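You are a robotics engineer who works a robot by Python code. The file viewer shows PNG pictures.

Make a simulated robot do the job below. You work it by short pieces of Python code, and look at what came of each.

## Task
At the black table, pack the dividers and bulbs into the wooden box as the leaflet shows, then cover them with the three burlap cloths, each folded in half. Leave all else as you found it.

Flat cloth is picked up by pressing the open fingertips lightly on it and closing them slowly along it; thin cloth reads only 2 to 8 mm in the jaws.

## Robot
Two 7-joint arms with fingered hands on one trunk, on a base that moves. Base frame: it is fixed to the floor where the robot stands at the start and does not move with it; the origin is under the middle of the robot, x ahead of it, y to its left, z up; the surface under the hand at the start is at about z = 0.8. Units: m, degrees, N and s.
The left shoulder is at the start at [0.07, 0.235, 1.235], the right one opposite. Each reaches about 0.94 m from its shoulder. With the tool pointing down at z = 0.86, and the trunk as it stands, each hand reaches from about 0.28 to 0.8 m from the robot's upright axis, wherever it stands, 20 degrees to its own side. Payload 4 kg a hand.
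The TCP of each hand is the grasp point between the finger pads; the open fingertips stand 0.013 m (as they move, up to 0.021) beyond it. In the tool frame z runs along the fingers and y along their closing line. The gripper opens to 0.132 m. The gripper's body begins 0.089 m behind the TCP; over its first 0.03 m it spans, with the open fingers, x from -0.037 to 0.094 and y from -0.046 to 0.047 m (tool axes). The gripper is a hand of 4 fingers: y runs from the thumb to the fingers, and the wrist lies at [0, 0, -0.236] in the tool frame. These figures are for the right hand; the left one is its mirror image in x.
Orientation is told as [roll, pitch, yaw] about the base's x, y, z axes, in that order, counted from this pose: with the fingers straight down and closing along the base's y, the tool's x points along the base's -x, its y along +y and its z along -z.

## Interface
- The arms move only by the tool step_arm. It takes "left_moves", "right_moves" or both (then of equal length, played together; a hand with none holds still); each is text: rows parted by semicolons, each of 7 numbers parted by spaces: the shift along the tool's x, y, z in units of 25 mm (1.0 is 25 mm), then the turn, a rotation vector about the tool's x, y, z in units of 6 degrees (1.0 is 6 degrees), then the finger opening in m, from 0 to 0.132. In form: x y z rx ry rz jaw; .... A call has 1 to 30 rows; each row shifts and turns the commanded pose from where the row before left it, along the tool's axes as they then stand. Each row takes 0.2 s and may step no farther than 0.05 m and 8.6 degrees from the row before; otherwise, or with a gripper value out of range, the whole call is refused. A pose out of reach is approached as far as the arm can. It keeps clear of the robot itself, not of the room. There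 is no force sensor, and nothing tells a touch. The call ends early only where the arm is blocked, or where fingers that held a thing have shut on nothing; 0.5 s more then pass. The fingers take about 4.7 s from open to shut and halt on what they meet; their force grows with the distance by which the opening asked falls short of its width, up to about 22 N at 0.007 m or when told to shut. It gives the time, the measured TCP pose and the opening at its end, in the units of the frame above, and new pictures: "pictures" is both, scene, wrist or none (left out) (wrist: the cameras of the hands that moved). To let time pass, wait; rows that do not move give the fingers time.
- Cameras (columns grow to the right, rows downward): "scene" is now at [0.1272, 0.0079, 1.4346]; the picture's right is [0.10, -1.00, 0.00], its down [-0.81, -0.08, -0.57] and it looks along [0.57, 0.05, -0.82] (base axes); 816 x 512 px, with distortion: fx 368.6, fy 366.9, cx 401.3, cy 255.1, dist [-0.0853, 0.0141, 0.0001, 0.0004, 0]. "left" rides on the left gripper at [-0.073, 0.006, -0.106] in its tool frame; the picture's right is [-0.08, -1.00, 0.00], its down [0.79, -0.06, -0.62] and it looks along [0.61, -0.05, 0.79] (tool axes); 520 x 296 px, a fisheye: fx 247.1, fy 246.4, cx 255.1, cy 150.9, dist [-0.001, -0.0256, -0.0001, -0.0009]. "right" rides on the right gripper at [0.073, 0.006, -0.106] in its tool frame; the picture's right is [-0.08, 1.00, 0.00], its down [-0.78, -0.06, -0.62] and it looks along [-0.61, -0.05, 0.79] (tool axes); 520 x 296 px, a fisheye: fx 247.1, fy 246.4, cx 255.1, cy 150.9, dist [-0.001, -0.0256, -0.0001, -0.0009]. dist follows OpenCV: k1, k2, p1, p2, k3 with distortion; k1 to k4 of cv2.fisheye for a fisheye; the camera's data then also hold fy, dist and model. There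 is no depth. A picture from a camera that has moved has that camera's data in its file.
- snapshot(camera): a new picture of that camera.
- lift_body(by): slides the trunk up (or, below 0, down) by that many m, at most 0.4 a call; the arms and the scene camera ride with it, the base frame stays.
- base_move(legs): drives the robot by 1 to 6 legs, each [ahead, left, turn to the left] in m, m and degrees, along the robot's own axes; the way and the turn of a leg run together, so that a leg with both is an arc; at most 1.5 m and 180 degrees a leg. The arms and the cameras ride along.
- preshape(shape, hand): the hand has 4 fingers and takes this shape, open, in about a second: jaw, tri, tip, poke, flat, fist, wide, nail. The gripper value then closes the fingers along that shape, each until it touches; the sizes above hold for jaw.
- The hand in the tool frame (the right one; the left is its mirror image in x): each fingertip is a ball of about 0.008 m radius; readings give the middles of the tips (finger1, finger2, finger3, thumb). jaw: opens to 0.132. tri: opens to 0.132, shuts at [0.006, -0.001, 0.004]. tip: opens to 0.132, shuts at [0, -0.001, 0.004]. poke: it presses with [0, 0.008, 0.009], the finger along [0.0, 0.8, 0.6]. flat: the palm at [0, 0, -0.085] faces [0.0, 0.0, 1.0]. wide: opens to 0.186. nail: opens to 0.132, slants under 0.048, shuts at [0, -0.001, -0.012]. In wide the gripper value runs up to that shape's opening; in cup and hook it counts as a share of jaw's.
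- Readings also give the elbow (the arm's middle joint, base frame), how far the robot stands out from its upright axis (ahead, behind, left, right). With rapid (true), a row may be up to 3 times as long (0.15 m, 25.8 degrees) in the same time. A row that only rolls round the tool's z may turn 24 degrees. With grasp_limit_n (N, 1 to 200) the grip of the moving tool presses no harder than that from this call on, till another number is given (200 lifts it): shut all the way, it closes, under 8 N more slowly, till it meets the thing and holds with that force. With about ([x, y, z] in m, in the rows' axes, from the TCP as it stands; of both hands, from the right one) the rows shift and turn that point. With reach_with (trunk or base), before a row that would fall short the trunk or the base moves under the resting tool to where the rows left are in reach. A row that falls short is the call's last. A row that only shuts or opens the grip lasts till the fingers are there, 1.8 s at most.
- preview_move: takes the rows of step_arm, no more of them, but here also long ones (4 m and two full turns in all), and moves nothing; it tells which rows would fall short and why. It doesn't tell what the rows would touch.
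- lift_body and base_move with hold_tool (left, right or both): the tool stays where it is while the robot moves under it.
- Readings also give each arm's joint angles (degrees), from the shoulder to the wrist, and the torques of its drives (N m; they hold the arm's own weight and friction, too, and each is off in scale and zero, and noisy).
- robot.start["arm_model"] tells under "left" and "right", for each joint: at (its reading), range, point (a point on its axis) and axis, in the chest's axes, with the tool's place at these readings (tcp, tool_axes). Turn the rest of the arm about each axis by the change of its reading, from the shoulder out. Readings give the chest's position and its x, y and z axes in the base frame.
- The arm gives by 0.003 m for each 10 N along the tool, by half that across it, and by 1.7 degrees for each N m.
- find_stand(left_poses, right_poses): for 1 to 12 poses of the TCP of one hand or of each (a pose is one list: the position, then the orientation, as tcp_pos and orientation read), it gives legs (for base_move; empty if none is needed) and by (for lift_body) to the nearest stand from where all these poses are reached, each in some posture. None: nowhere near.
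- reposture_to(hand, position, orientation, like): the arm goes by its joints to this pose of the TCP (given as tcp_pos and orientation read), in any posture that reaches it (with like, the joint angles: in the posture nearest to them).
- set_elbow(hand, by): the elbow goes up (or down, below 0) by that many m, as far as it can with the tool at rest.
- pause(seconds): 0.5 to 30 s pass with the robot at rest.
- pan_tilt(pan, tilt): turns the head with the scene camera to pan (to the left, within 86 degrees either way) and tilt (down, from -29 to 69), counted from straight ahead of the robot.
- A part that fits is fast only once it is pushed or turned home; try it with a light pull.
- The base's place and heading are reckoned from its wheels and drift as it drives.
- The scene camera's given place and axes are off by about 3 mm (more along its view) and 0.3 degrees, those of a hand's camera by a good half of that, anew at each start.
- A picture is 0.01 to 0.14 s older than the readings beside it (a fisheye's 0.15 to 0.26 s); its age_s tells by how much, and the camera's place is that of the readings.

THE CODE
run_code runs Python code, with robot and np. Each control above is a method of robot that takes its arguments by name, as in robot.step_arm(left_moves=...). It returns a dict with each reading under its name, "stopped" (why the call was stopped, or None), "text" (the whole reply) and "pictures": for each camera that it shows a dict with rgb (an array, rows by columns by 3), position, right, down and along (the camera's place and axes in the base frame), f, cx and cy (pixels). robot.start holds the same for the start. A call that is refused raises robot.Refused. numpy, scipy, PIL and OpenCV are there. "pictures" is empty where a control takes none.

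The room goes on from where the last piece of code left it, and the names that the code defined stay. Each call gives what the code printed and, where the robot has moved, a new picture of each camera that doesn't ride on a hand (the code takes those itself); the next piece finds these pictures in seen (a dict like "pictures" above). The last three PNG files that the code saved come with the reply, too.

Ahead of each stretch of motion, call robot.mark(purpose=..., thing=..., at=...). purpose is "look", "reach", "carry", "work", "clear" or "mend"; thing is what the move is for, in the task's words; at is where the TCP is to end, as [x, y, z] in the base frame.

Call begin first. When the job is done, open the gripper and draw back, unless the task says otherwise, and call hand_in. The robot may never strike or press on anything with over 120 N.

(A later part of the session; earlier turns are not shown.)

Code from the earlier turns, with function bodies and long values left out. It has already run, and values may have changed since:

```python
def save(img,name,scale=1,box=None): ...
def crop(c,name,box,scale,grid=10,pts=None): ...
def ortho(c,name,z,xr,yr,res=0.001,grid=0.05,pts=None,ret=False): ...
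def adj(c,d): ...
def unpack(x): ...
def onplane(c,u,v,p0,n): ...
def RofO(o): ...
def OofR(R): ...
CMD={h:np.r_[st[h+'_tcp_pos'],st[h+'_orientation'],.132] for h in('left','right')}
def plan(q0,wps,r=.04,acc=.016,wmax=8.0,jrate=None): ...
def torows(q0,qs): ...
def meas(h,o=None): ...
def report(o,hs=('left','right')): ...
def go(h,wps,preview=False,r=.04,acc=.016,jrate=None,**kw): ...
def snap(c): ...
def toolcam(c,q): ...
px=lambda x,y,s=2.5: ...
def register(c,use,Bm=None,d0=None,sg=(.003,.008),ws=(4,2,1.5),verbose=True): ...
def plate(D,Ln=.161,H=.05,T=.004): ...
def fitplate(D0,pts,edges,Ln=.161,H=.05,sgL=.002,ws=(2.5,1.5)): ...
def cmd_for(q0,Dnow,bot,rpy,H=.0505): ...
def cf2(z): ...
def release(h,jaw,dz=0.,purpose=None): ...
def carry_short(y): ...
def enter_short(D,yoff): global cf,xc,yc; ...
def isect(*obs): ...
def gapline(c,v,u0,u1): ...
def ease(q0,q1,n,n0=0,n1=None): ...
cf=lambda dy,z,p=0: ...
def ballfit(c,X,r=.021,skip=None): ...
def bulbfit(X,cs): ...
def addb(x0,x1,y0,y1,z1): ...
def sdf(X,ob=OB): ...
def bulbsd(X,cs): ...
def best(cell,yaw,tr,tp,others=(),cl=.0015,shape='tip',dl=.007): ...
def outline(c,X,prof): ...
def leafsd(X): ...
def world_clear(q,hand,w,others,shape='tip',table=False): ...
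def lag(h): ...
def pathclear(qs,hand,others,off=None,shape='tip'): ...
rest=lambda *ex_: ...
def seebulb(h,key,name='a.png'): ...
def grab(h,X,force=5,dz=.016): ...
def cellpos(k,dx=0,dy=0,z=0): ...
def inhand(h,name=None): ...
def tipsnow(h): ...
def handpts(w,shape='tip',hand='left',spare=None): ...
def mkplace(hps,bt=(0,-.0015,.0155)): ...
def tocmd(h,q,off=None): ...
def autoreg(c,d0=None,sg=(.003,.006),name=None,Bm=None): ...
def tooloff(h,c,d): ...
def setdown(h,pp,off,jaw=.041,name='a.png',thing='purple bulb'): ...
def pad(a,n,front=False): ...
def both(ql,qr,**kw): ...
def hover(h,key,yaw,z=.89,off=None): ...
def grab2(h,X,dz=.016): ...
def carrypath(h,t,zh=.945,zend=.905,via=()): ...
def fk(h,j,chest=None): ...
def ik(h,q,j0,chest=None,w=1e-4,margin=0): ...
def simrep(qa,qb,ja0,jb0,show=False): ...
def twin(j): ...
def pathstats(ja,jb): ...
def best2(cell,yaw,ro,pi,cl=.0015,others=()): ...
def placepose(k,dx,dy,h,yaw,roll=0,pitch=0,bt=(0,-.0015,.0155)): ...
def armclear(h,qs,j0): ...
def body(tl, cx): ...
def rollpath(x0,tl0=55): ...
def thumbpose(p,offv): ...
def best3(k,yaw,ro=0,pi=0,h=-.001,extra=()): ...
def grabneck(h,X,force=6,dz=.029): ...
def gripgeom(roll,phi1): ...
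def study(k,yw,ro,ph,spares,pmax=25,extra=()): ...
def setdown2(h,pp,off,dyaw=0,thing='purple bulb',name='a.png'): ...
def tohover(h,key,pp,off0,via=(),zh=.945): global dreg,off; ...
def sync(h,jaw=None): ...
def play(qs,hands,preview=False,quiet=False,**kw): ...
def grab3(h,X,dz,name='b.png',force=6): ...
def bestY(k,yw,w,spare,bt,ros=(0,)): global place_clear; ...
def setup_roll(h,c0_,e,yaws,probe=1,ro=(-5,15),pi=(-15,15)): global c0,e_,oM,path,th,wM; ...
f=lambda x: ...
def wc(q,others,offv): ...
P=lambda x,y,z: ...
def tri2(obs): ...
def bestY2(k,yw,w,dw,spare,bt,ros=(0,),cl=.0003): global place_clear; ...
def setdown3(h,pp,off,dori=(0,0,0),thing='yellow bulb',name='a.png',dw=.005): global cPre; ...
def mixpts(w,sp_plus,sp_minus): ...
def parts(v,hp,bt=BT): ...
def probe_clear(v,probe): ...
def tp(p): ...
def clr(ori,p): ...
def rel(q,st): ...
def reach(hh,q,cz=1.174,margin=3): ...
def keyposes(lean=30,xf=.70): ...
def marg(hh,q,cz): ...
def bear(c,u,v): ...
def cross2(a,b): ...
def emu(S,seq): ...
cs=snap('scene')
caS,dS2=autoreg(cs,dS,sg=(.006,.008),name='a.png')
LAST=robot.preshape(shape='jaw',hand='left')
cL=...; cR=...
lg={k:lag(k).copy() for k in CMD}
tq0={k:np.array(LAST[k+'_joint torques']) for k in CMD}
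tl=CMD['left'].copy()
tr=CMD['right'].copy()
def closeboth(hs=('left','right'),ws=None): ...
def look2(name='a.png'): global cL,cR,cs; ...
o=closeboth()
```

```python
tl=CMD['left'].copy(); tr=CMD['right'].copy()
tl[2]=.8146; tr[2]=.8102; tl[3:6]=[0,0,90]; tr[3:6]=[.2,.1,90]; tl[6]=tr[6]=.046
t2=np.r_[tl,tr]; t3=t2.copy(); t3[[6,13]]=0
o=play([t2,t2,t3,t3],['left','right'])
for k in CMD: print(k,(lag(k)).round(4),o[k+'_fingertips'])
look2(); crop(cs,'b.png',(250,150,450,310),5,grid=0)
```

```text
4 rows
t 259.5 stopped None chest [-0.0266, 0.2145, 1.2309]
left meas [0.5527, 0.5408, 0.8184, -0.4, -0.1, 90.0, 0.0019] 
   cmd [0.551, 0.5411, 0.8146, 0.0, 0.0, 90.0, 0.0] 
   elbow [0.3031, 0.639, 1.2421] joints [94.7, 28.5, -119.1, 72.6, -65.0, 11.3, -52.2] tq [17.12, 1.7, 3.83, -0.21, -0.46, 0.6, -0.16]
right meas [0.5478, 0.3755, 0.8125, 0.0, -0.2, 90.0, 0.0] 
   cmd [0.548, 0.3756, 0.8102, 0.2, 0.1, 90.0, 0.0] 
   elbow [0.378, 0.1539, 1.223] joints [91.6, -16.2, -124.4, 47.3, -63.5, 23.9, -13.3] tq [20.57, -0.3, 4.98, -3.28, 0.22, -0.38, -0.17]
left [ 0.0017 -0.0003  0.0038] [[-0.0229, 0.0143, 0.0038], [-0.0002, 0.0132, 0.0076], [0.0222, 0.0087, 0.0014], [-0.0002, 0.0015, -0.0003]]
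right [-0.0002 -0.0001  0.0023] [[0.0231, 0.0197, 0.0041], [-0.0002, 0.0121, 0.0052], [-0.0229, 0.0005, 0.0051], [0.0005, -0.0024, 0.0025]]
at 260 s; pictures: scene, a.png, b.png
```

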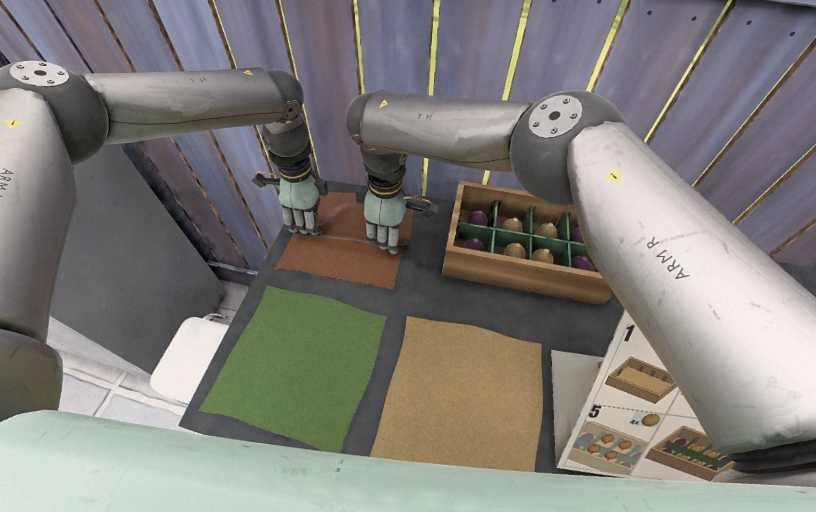

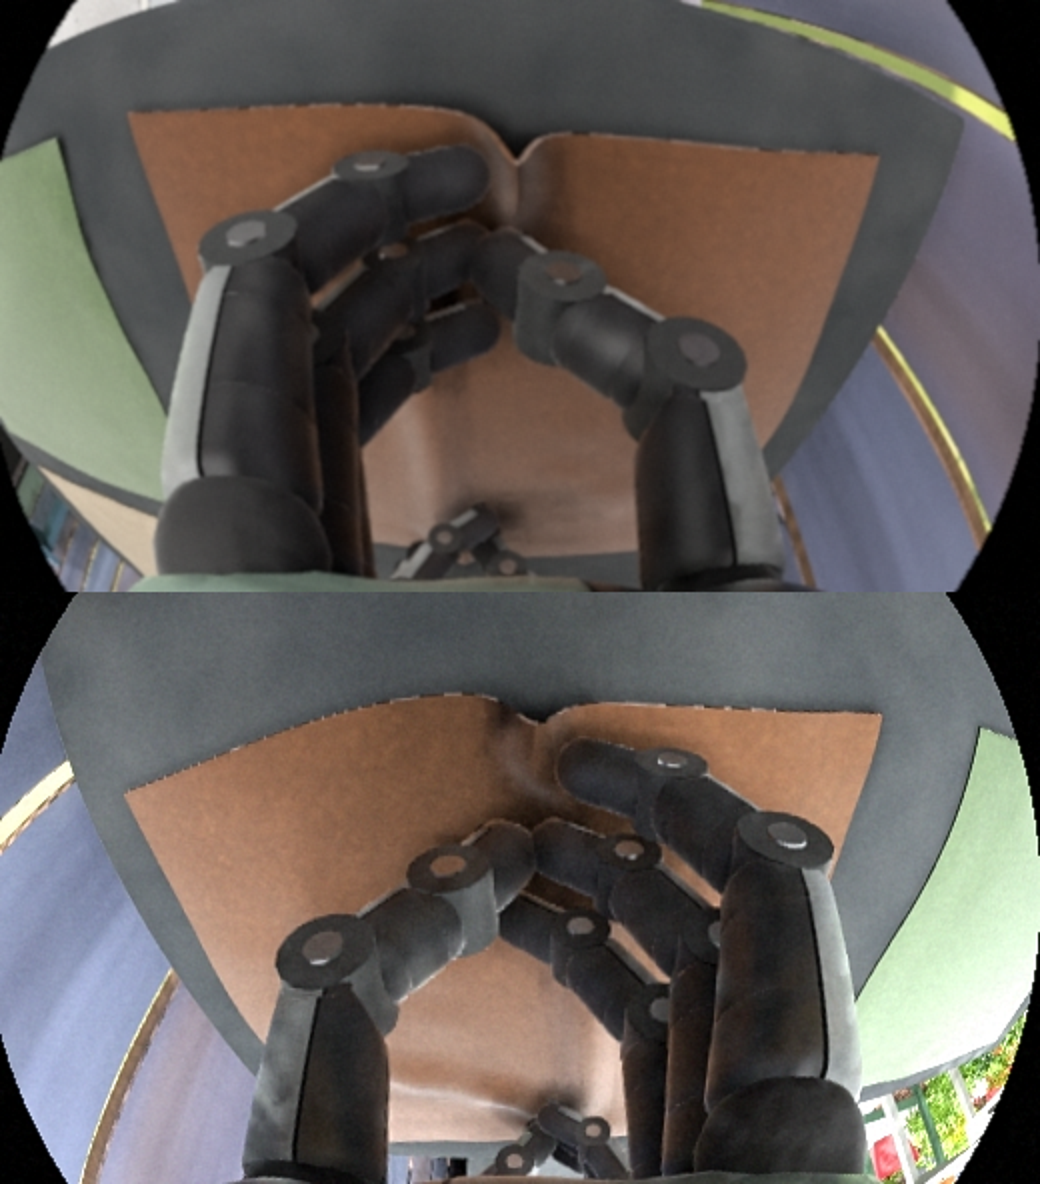

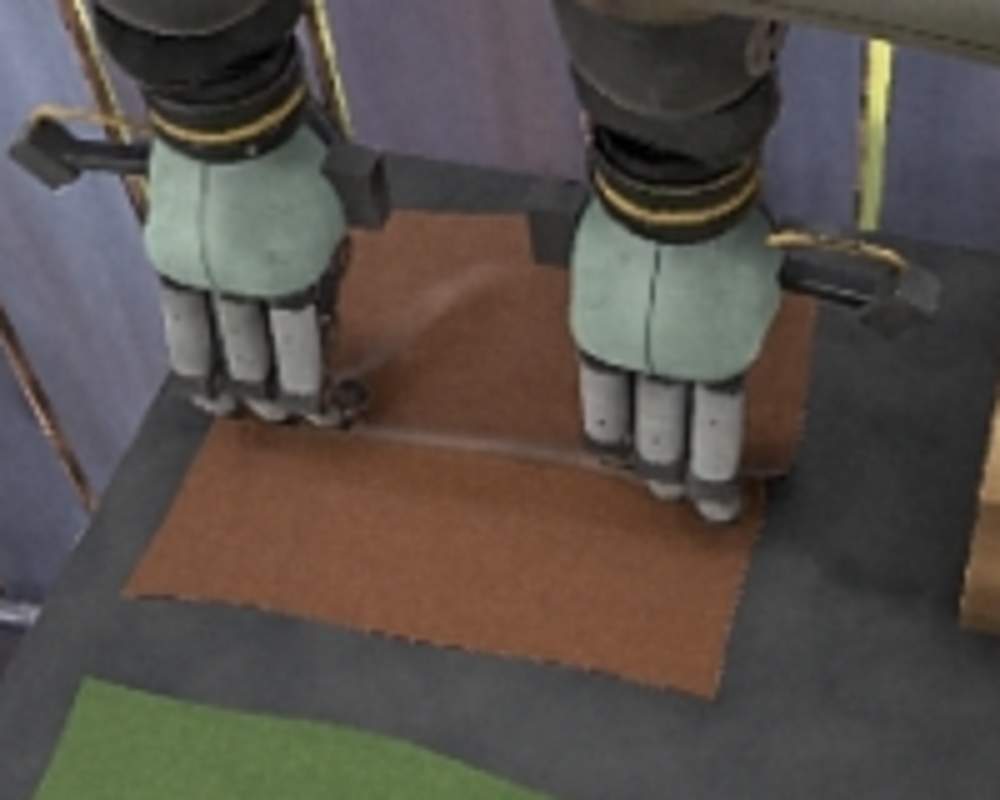

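```python
crop(cL,'a.png',(170,40,330,200),6,grid=0); crop(cR,'b.png',(190,30,350,190),6,grid=0)
caS=adj(cs,dS2); ortho(caS,'c.png',.803,(.38,.72),(.28,.64),res=.0005)
```

```text
at 260 s; pictures: a.png, b.png, c.png
```

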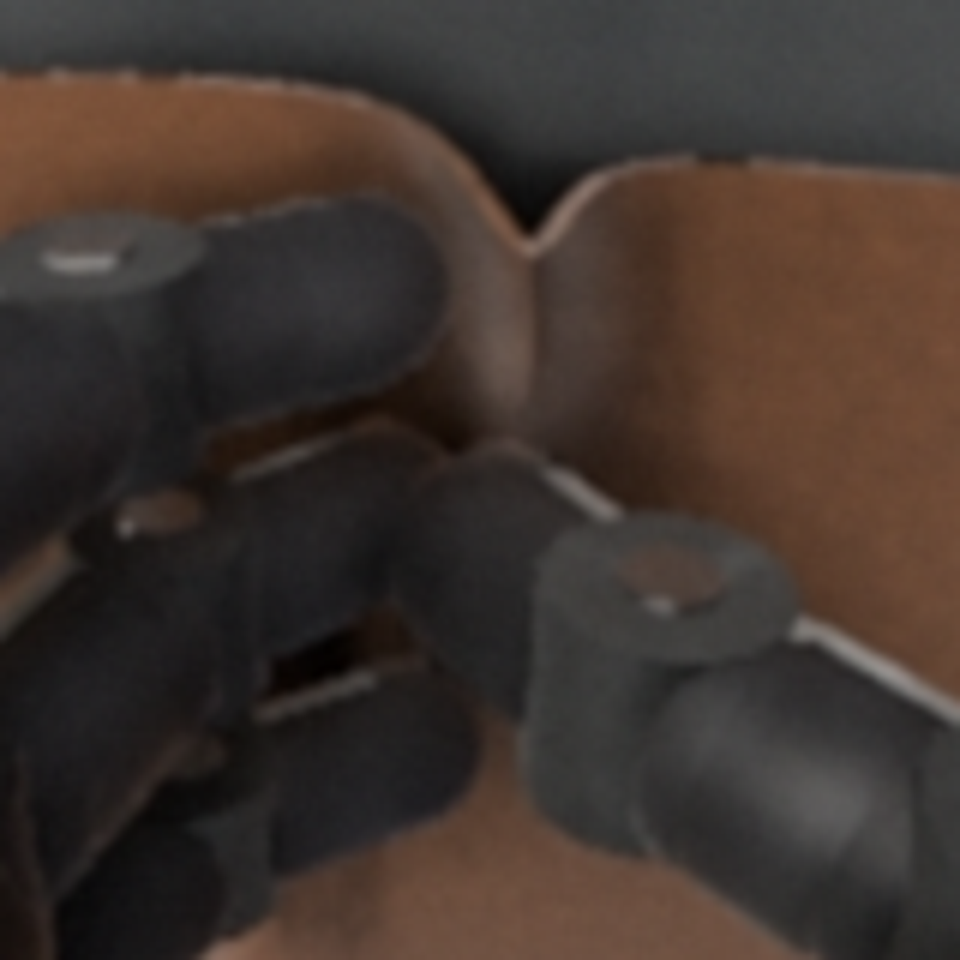

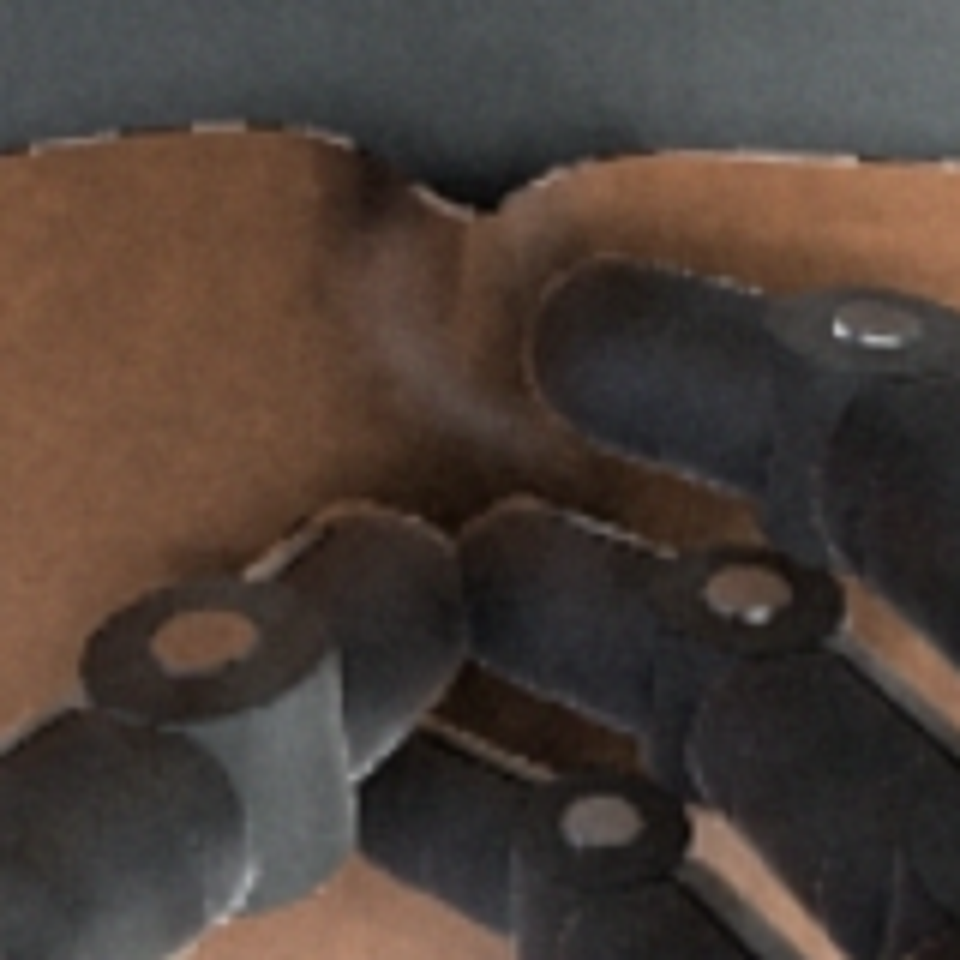

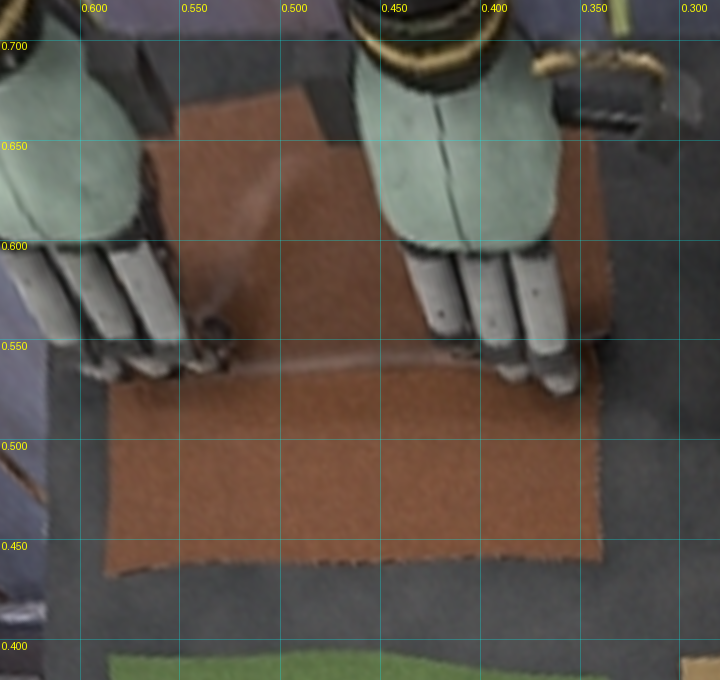

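```python
tl=CMD['left'].copy(); tr=CMD['right'].copy(); tl[2]=.84; tr[2]=.835
o=play(plan(np.r_[CMD['left'],CMD['right']],[(np.r_[tl,tr],.006)],acc=.003),['left','right'])
for k in CMD: print(k,(lag(k)).round(4),o[k+'_fingertips'])
look2(); crop(cs,'b.png',(250,150,450,310),5,grid=0)
```

```text
STOPPED stopped in row 1 (right hand): the held thing left the tool; the commanded pose is now the measured one
time_s: 260.5
left_tcp_pos: [0.5537, 0.5408, 0.8198]
left_orientation: [-0.5, 0.0, 90.0]
left_opening: 0.0
left_shape: jaw
left_fingertips: [[-0.0232, 0.0133, 0.0016], [0.0004, 0.0143, 0.0075], [0.0235, 0.0068, 0.0012], [-0.0003, 0.0039, 0.0003]]
left_joint angles: [94.9, 28.6, -119.0, 72.7, -65.1, 11.3, -52.2]
left_joint torques: [20.26, 2.04, 5.36, -1.69, -0.36, 0.18, -0.26]
left_elbow: [0.3021, 0.64, 1.2432]
right_tcp_pos: [0.5467, 0.376, 0.8142]
right_orientation: [0.4, -0.2, 90.0]
right_opening: 0.0
right_shape: jaw
right_fingertips: [[0.0227, 0.0109, 0.0046], [0.0, 0.0097, 0.0068], [-0.0229, 0.0005, 0.0051], [0.0002, -0.0036, 0.0038]]
right_joint angles: [91.8, -16.3, -124.3, 47.3, -63.8, 24.4, -13.3]
right_joint torques: [21.21, -0.24, 5.21, -3.92, 0.36, -0.49, -0.23]
right_elbow: [0.377, 0.154, 1.2239]
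left joints allow a turn about the tool's z of: [130.0, -230.0]
right joints allow a turn about the tool's z of: [210.0, -180.0]
trunk travel left (down, up): [-0.71, 0.23]
robot x, y, heading: [-0.0311, 0.2054, 7.8]
stands out: [0.68, 0.29, 0.47, 0.3]
chest position: [-0.0262, 0.2147, 1.2307]
chest axes: [[0.9907, 0.1361, -0.0039], [-0.1361, 0.9907, -0.0012], [0.0037, 0.0017, 1.0]]
head pan, tilt: [5.5, 54.7]
stopped in row 1 (right hand): the held thing left the tool; the commanded pose is now the measured one
7 rows
t 260.5 stopped stopped in row 1 (right hand): the held thing left the tool; the commanded pose is now the measured one chest [-0.0262, 0.2147, 1.2307]
left meas [0.5537, 0.5408, 0.8198, -0.5, 0.0, 90.0, 0.0] 
   cmd [0.551, 0.5411, 0.84, 0.0, 0.0, 90.0, 0.0] 
   elbow [0.3021, 0.64, 1.2432] joints [94.9, 28.6, -119.0, 72.7, -65.1, 11.3, -52.2] tq [20.26, 2.04, 5.36, -1.69, -0.36, 0.18, -0.26]
right meas [0.5467, 0.376, 0.8142, 0.4, -0.2, 90.0, 0.0] 
   cmd [0.548, 0.3756, 0.835, 0.2, 0.1, 90.0, 0.0] 
   elbow [0.377, 0.154, 1.2239] joints [91.8, -16.3, -124.3, 47.3, -63.8, 24.4, -13.3] tq [21.21, -0.24, 5.21, -3.92, 0.36, -0.49, -0.23]
left [0. 0. 0.] [[-0.0232, 0.0133, 0.0016], [0.0004, 0.0143, 0.0075], [0.0235, 0.0068, 0.0012], [-0.0003, 0.0039, 0.0003]]
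right [0. 0. 0.] [[0.0227, 0.0109, 0.0046], [0.0, 0.0097, 0.0068], [-0.0229, 0.0005, 0.0051], [0.0002, -0.0036, 0.0038]]
at 261 s; pictures: scene, a.png, b.png
```

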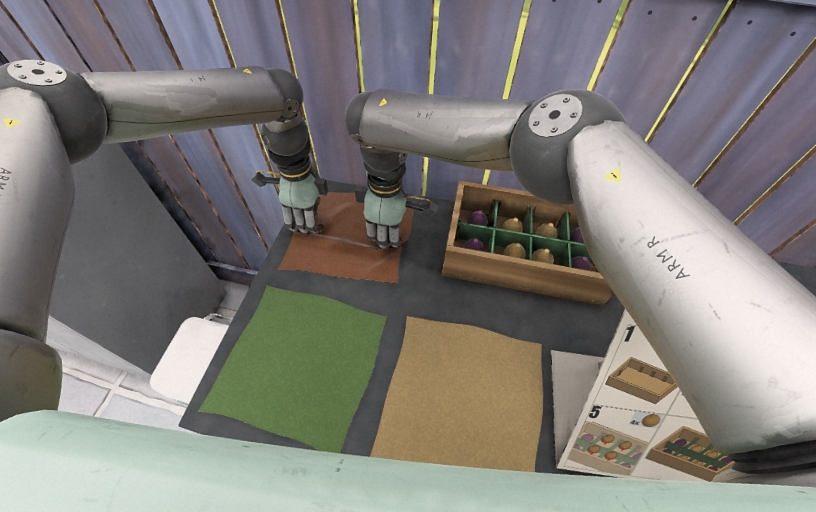

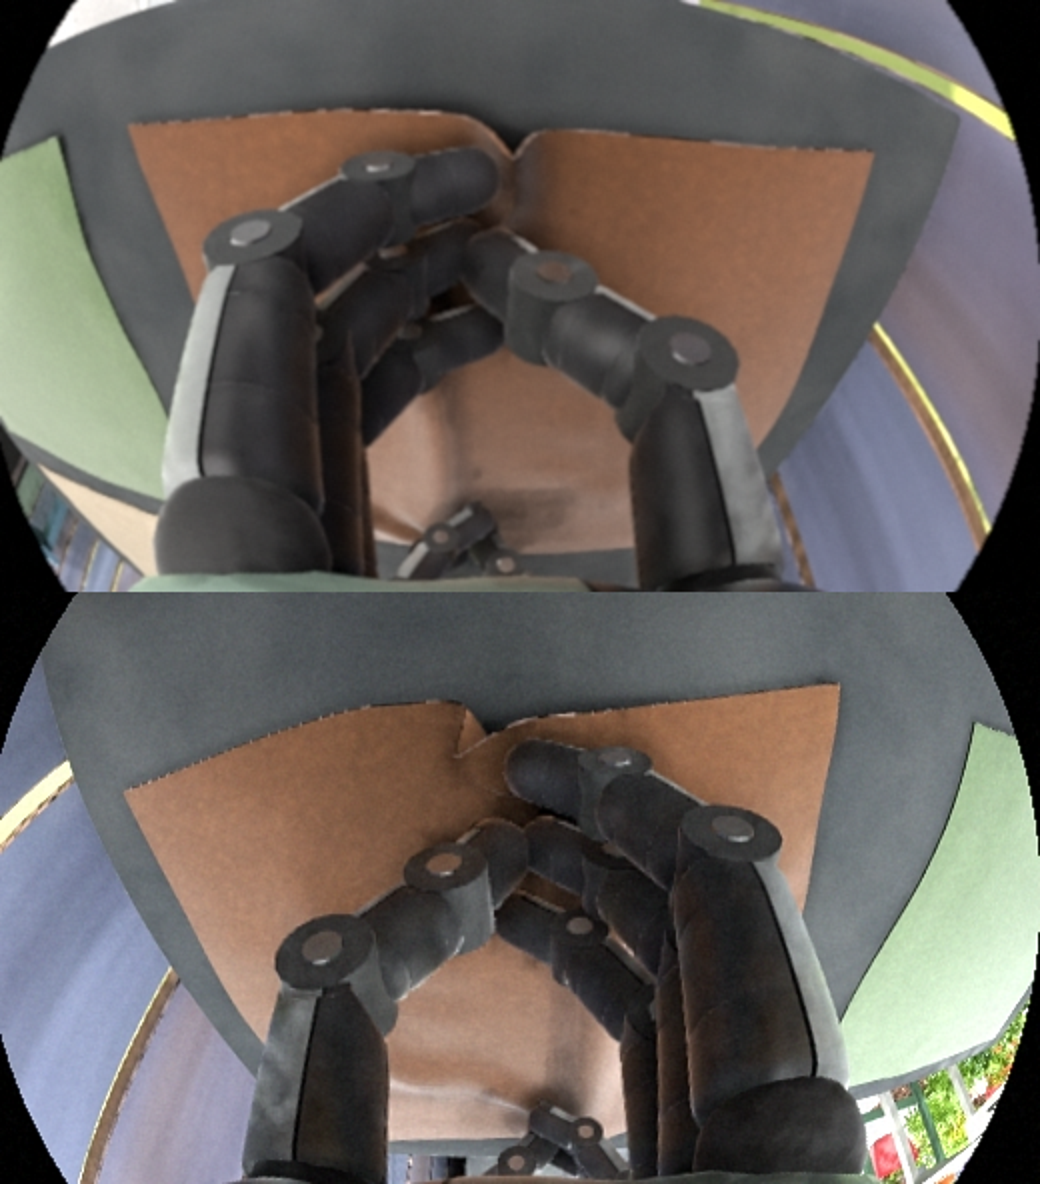

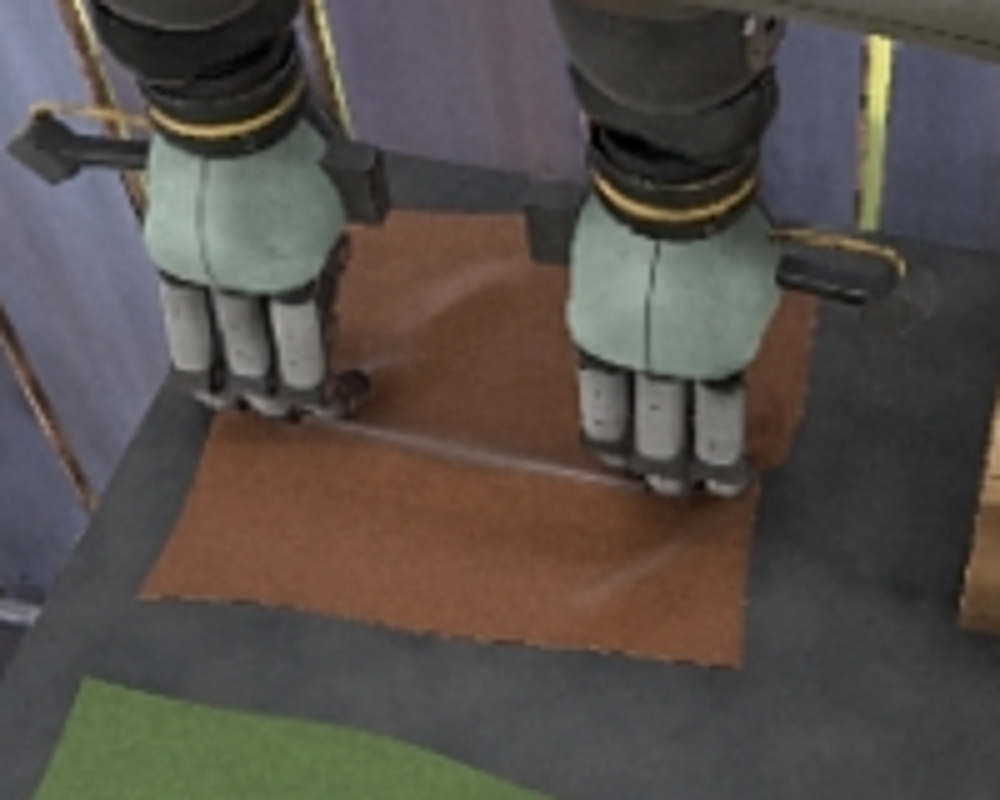

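```python
tl=CMD['left'].copy(); tr=CMD['right'].copy(); tl[2]=.84; tr[2]=.835
o=play(plan(np.r_[CMD['left'],CMD['right']],[(np.r_[tl,tr],.006)],acc=.003),['left','right'],quiet=True)
for k in CMD: print(k,meas(k).round(4),o[k+'_fingertips'])
look2(); crop(cs,'b.png',(250,150,450,310),5,grid=0)
```

```text
left [ 5.531e-01  5.412e-01  8.381e-01 -5.000e-01  0.000e+00  9.000e+01
  1.100e-03] [[-0.0227, 0.0169, 0.0036], [-0.0007, 0.0108, 0.0081], [0.0234, 0.0117, 0.0043], [0.0008, 0.0, -0.0005]]
right [ 0.5472  0.3765  0.8335  0.2    -0.1    90.      0.    ] [[0.0226, 0.0038, 0.0046], [0.0, 0.009, 0.0073], [-0.0232, 0.0026, 0.0052], [0.0003, -0.0063, 0.0025]]
at 265 s; pictures: scene, a.png, b.png
```

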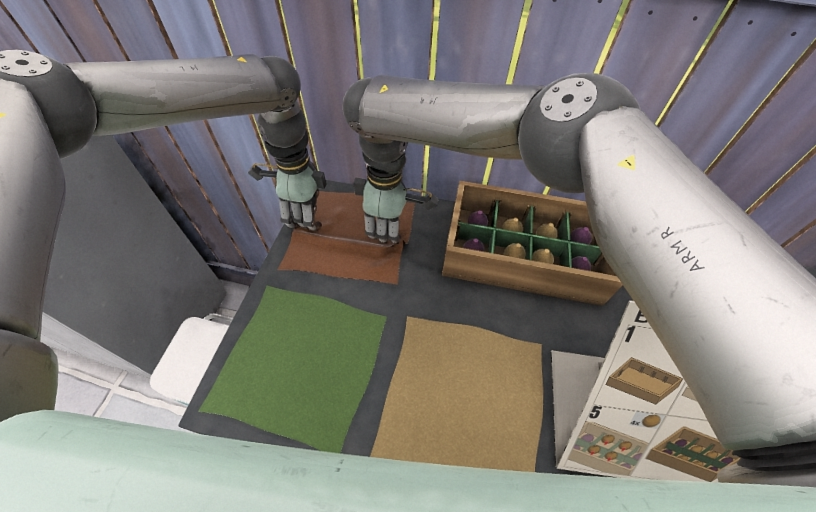

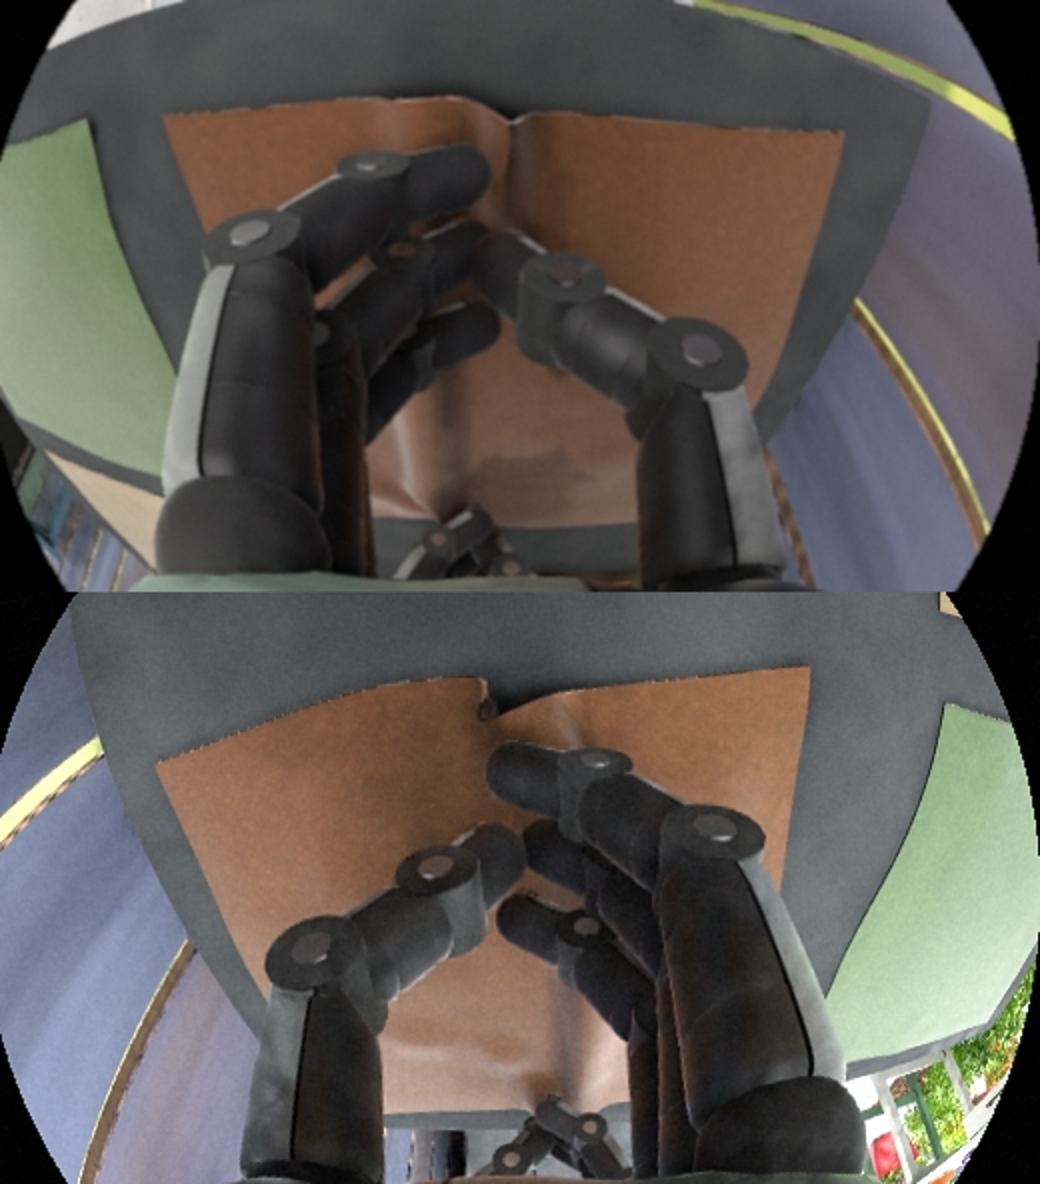

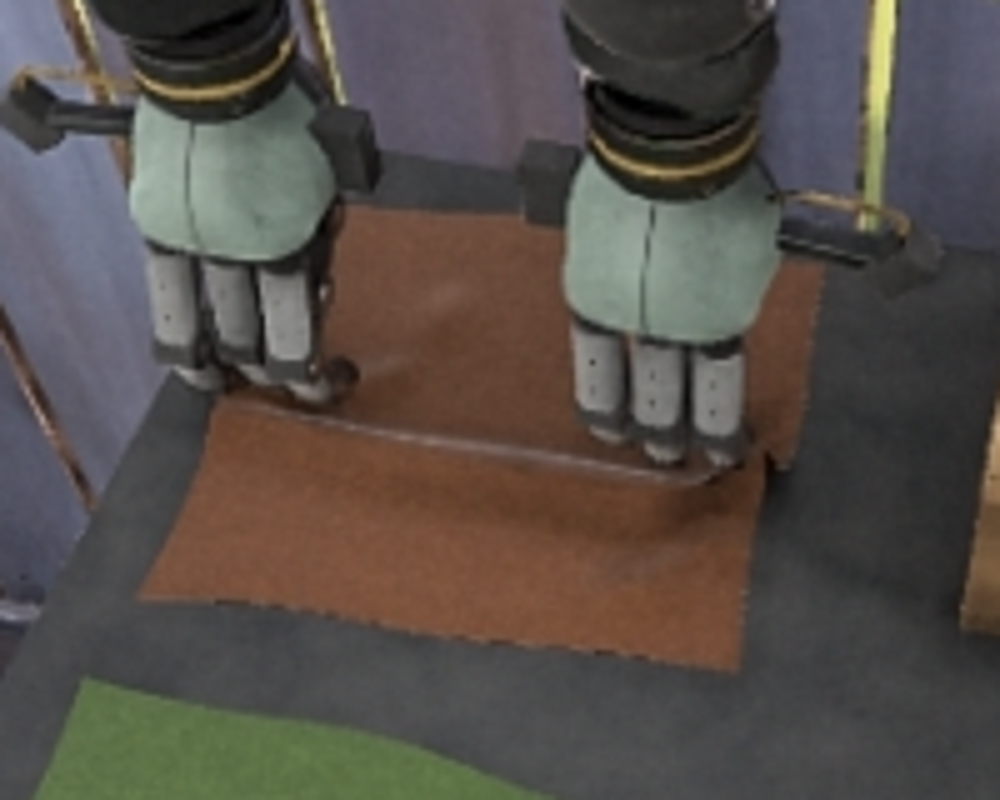

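```python
caS=adj(cs,dS2); ortho(caS,'c.png',.803,(.38,.72),(.28,.64),res=.0005)
crop(cL,'a.png',(60,30,440,280),3,grid=10); crop(cR,'b.png',(60,20,440,280),3,grid=10)
```

```text
at 265 s; pictures: c.png, a.png, b.png
```

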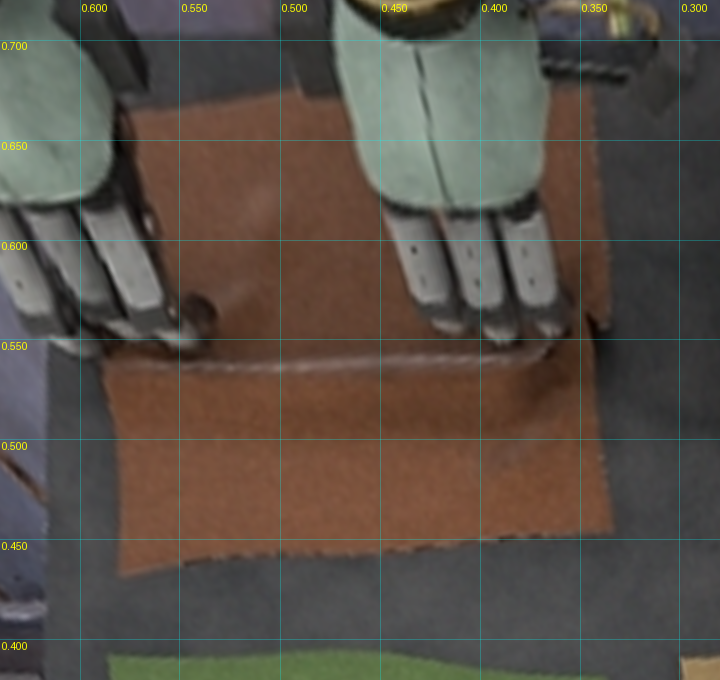

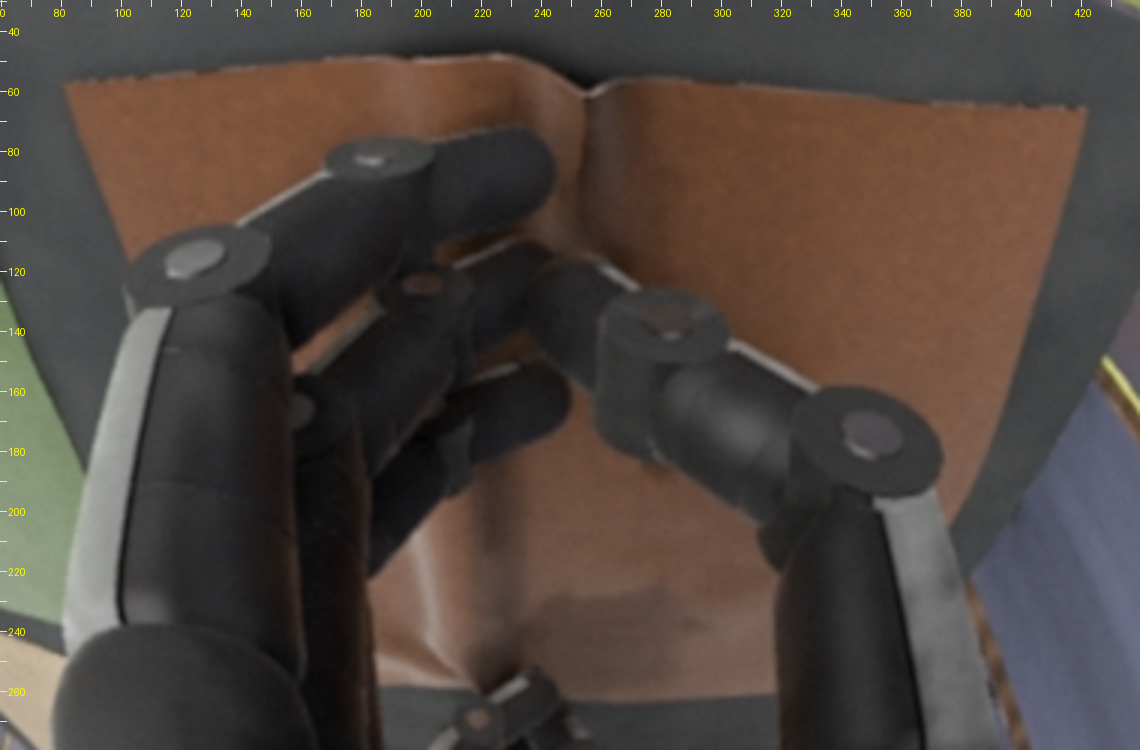

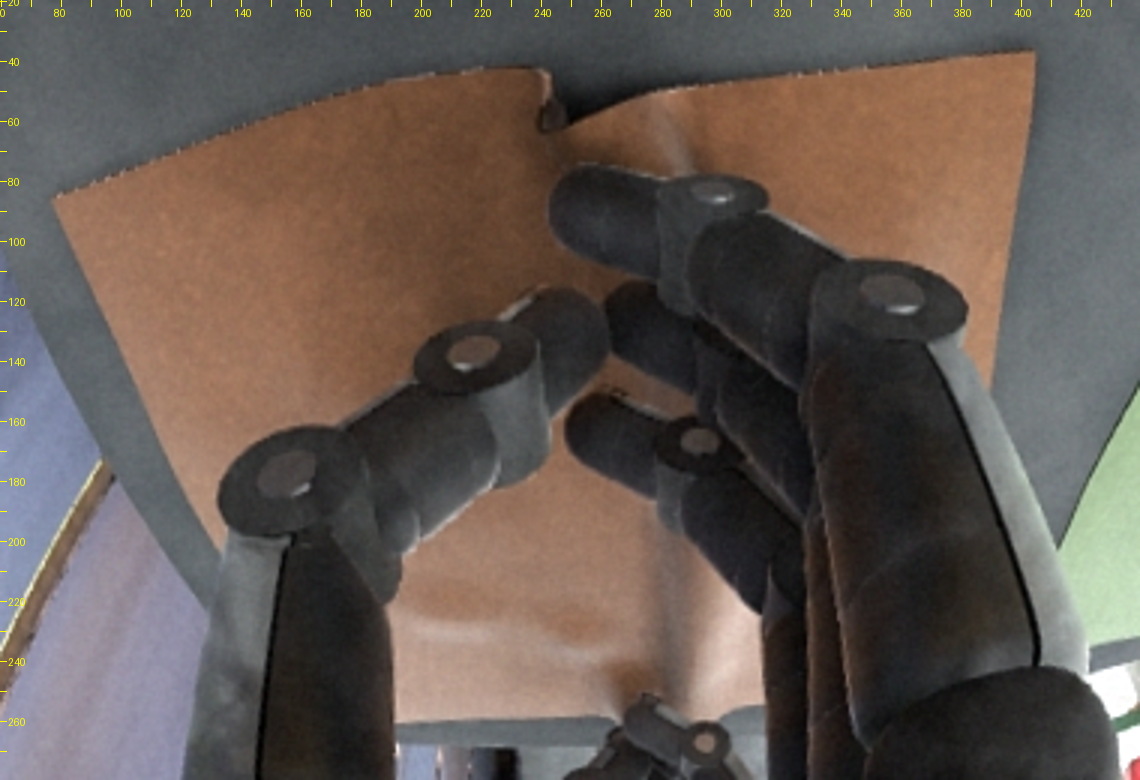

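```python
robot.mark(purpose='mend',thing='brown burlap cloth',at=[.557,.463,.815])
a=np.r_[CMD['left'],CMD['right']]
tl=np.array([.5510,.5415,.8158,.6,0,90,.079]); tr=np.array([.5590,.3755,.8113,.8,0,90,.080])
m=np.r_[tl,tr]; m[2]=.838; m[9]=.8335
Q=np.vstack([ease(a[:7],m[:7],1),]);
o=play([m*[1,1,1,1,1,1,0,1,1,1,1,1,1,0]+np.r_[[0]*6,.045,[0]*6,.045]]+[m],['left','right'],quiet=True)
print(o['left_opening'],o['right_opening'])
if not o['stopped']:
    lg={k:lag(k).copy() for k in CMD}; tq0={k:np.array(LAST[k+'_joint torques']) for k in CMD}
    o=play(plan(m,[(np.r_[tl,tr],.008)],acc=.005),['left','right'])
    for k in CMD: print(k,(lag(k)-lg[k]).round(4),(np.array(LAST[k+'_joint torques'])-tq0[k]).round(1),o[k+'_fingertips'])
look2(); crop(cs,'b.png',(250,150,450,310),5,grid=0)
```

```text
0.0781 0.0785
5 rows
t 268.6 stopped None chest [-0.0263, 0.2145, 1.231]
left meas [0.5504, 0.5419, 0.8164, 0.7, -0.3, 90.0, 0.0785] 
   cmd [0.551, 0.5415, 0.8158, 0.6, 0.0, 90.0, 0.079] 
   elbow [0.305, 0.6359, 1.2401] joints [94.3, 27.9, -119.1, 71.4, -65.9, 12.0, -52.8] tq [20.12, 1.09, 5.91, -2.26, 0.28, 0.04, -0.16]
right meas [0.5595, 0.3757, 0.812, 0.8, 0.1, 90.0, 0.0785] 
   cmd [0.559, 0.3755, 0.8113, 0.8, 0.0, 90.0, 0.08] 
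   elbow [0.369, 0.169, 1.214] joints [90.3, -19.3, -127.9, 39.6, -63.9, 29.2, -16.7] tq [20.06, -2.22, 4.64, -3.6, 0.11, 0.25, -0.29]
left [-0.0007  0.0002  0.0021] [-2.1  0.3 -0.8  0.3  0.3  0.   0. ] [[-0.0223, 0.0477, 0.0064], [0.0003, 0.0469, 0.0062], [0.0235, 0.0483, 0.0053], [-0.0008, -0.0475, 0.0037]]
right [-0.0006 -0.0003  0.0021] [-3.1 -1.6 -0.9  0.9 -0.   0.2 -0.1] [[0.0228, 0.0472, 0.0051], [0.0, 0.0472, 0.0048], [-0.0228, 0.0482, 0.006], [0.0, -0.0491, 0.0033]]
at 269 s; pictures: scene, a.png, b.png
```

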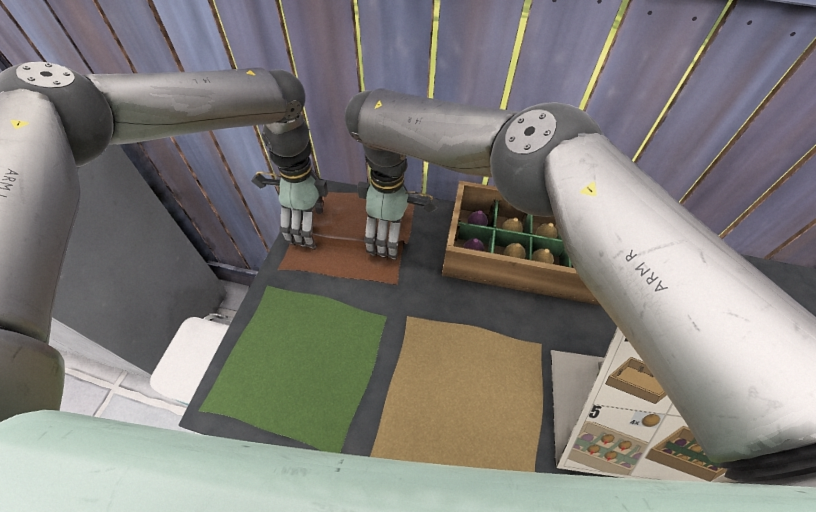

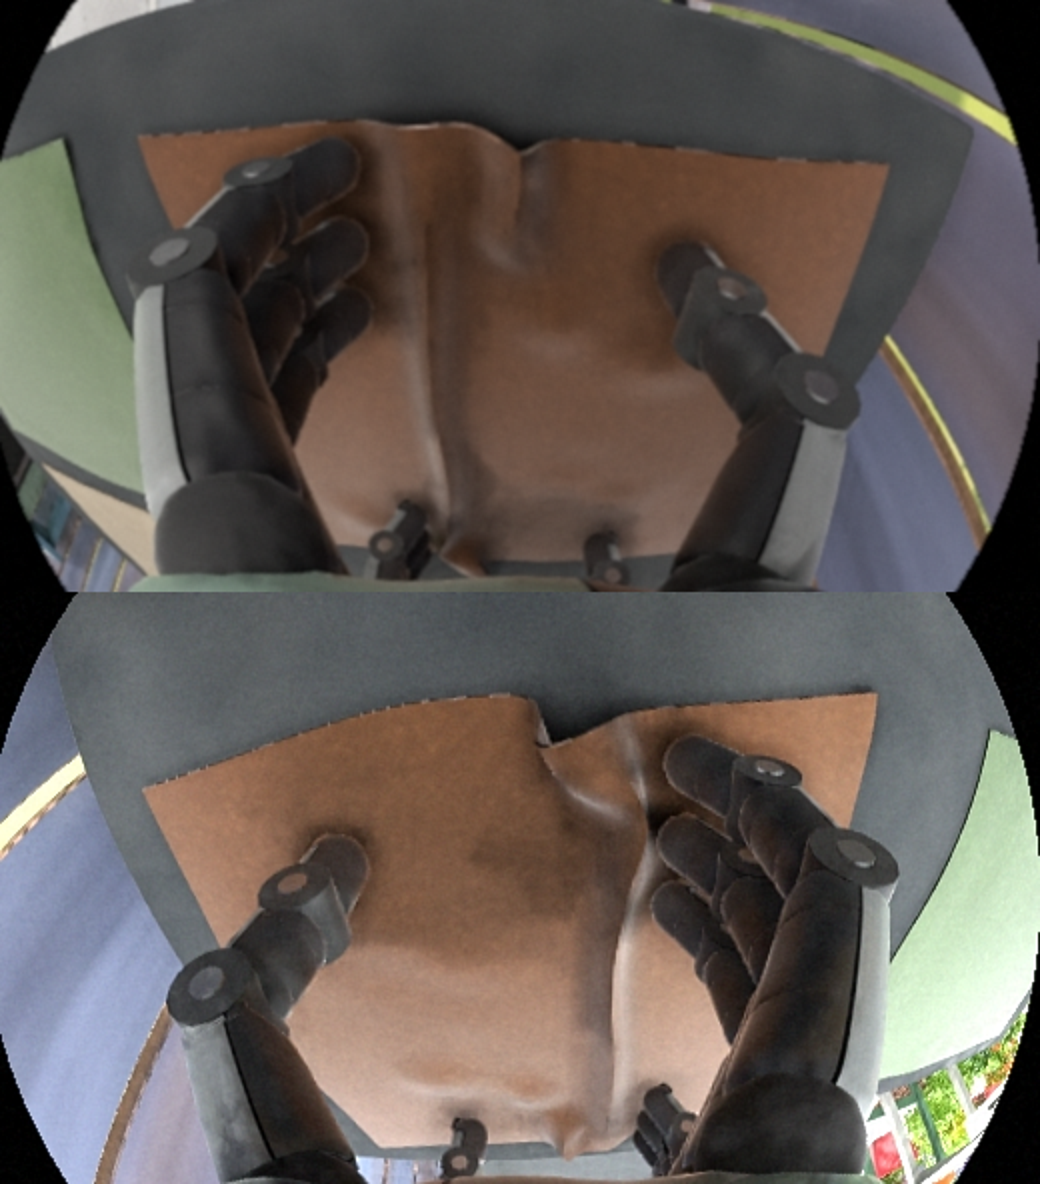

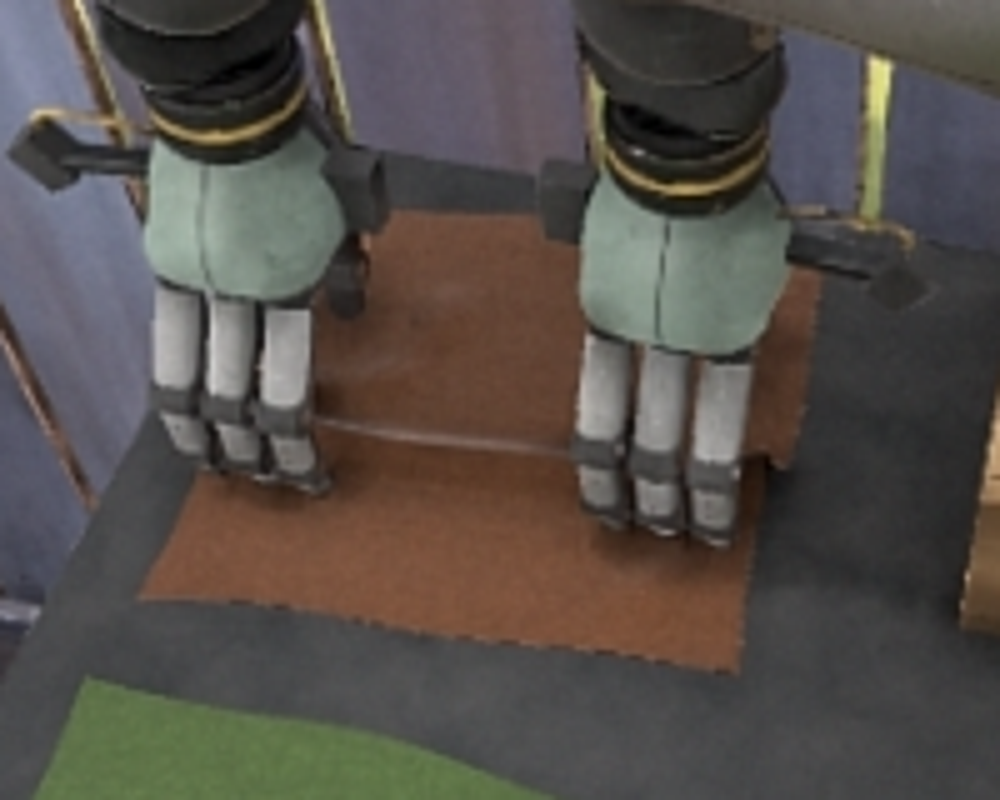

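```python
robot.mark(purpose='work',thing='brown burlap cloth',at=[.557,.463,.815])
def jaws(wl,wr,dz=0.,hs=('left','right'),**kw):
    q=np.concatenate([np.r_[CMD[k][:2],CMD[k][2]+dz,CMD[k][3:6],w] for k,w in zip(('left','right'),(wl,wr)) if k in hs])
    keep={k:CMD[k].copy() for k in hs}
    import io,contextlib
    with contextlib.redirect_stdout(io.StringIO()): o=play([q],list(hs),quiet=True,**kw)
    print('t',o['time_s'],'stopped',o['stopped'])
    for k in hs: print(k,meas(k).round(4).tolist(),'give',round(lag(k)[2],4),o[k+'_fingertips'])
    return o
o=jaws(.045,.045); look2(); crop(cs,'b.png',(250,150,450,310),5,grid=0)
```

```text
t 270.8 stopped stopped in row 1 (left hand): the held thing left the tool; the commanded pose is now the measured one
left [0.5524, 0.5412, 0.8174, 0.7, -0.2, 90.0, 0.0481] give 0.0 [[-0.0231, 0.0328, 0.005], [0.0, 0.0311, 0.0049], [0.0227, 0.0353, 0.0063], [-0.0003, -0.0325, 0.0043]]
right [0.5585, 0.3763, 0.8118, 1.1, 0.2, 90.0, 0.0313] give 0.0 [[0.0225, 0.0258, 0.0047], [0.0001, 0.0204, 0.0048], [-0.0235, 0.0212, 0.0041], [-0.0001, -0.0199, 0.0018]]
at 271 s; pictures: scene, a.png, b.png
```

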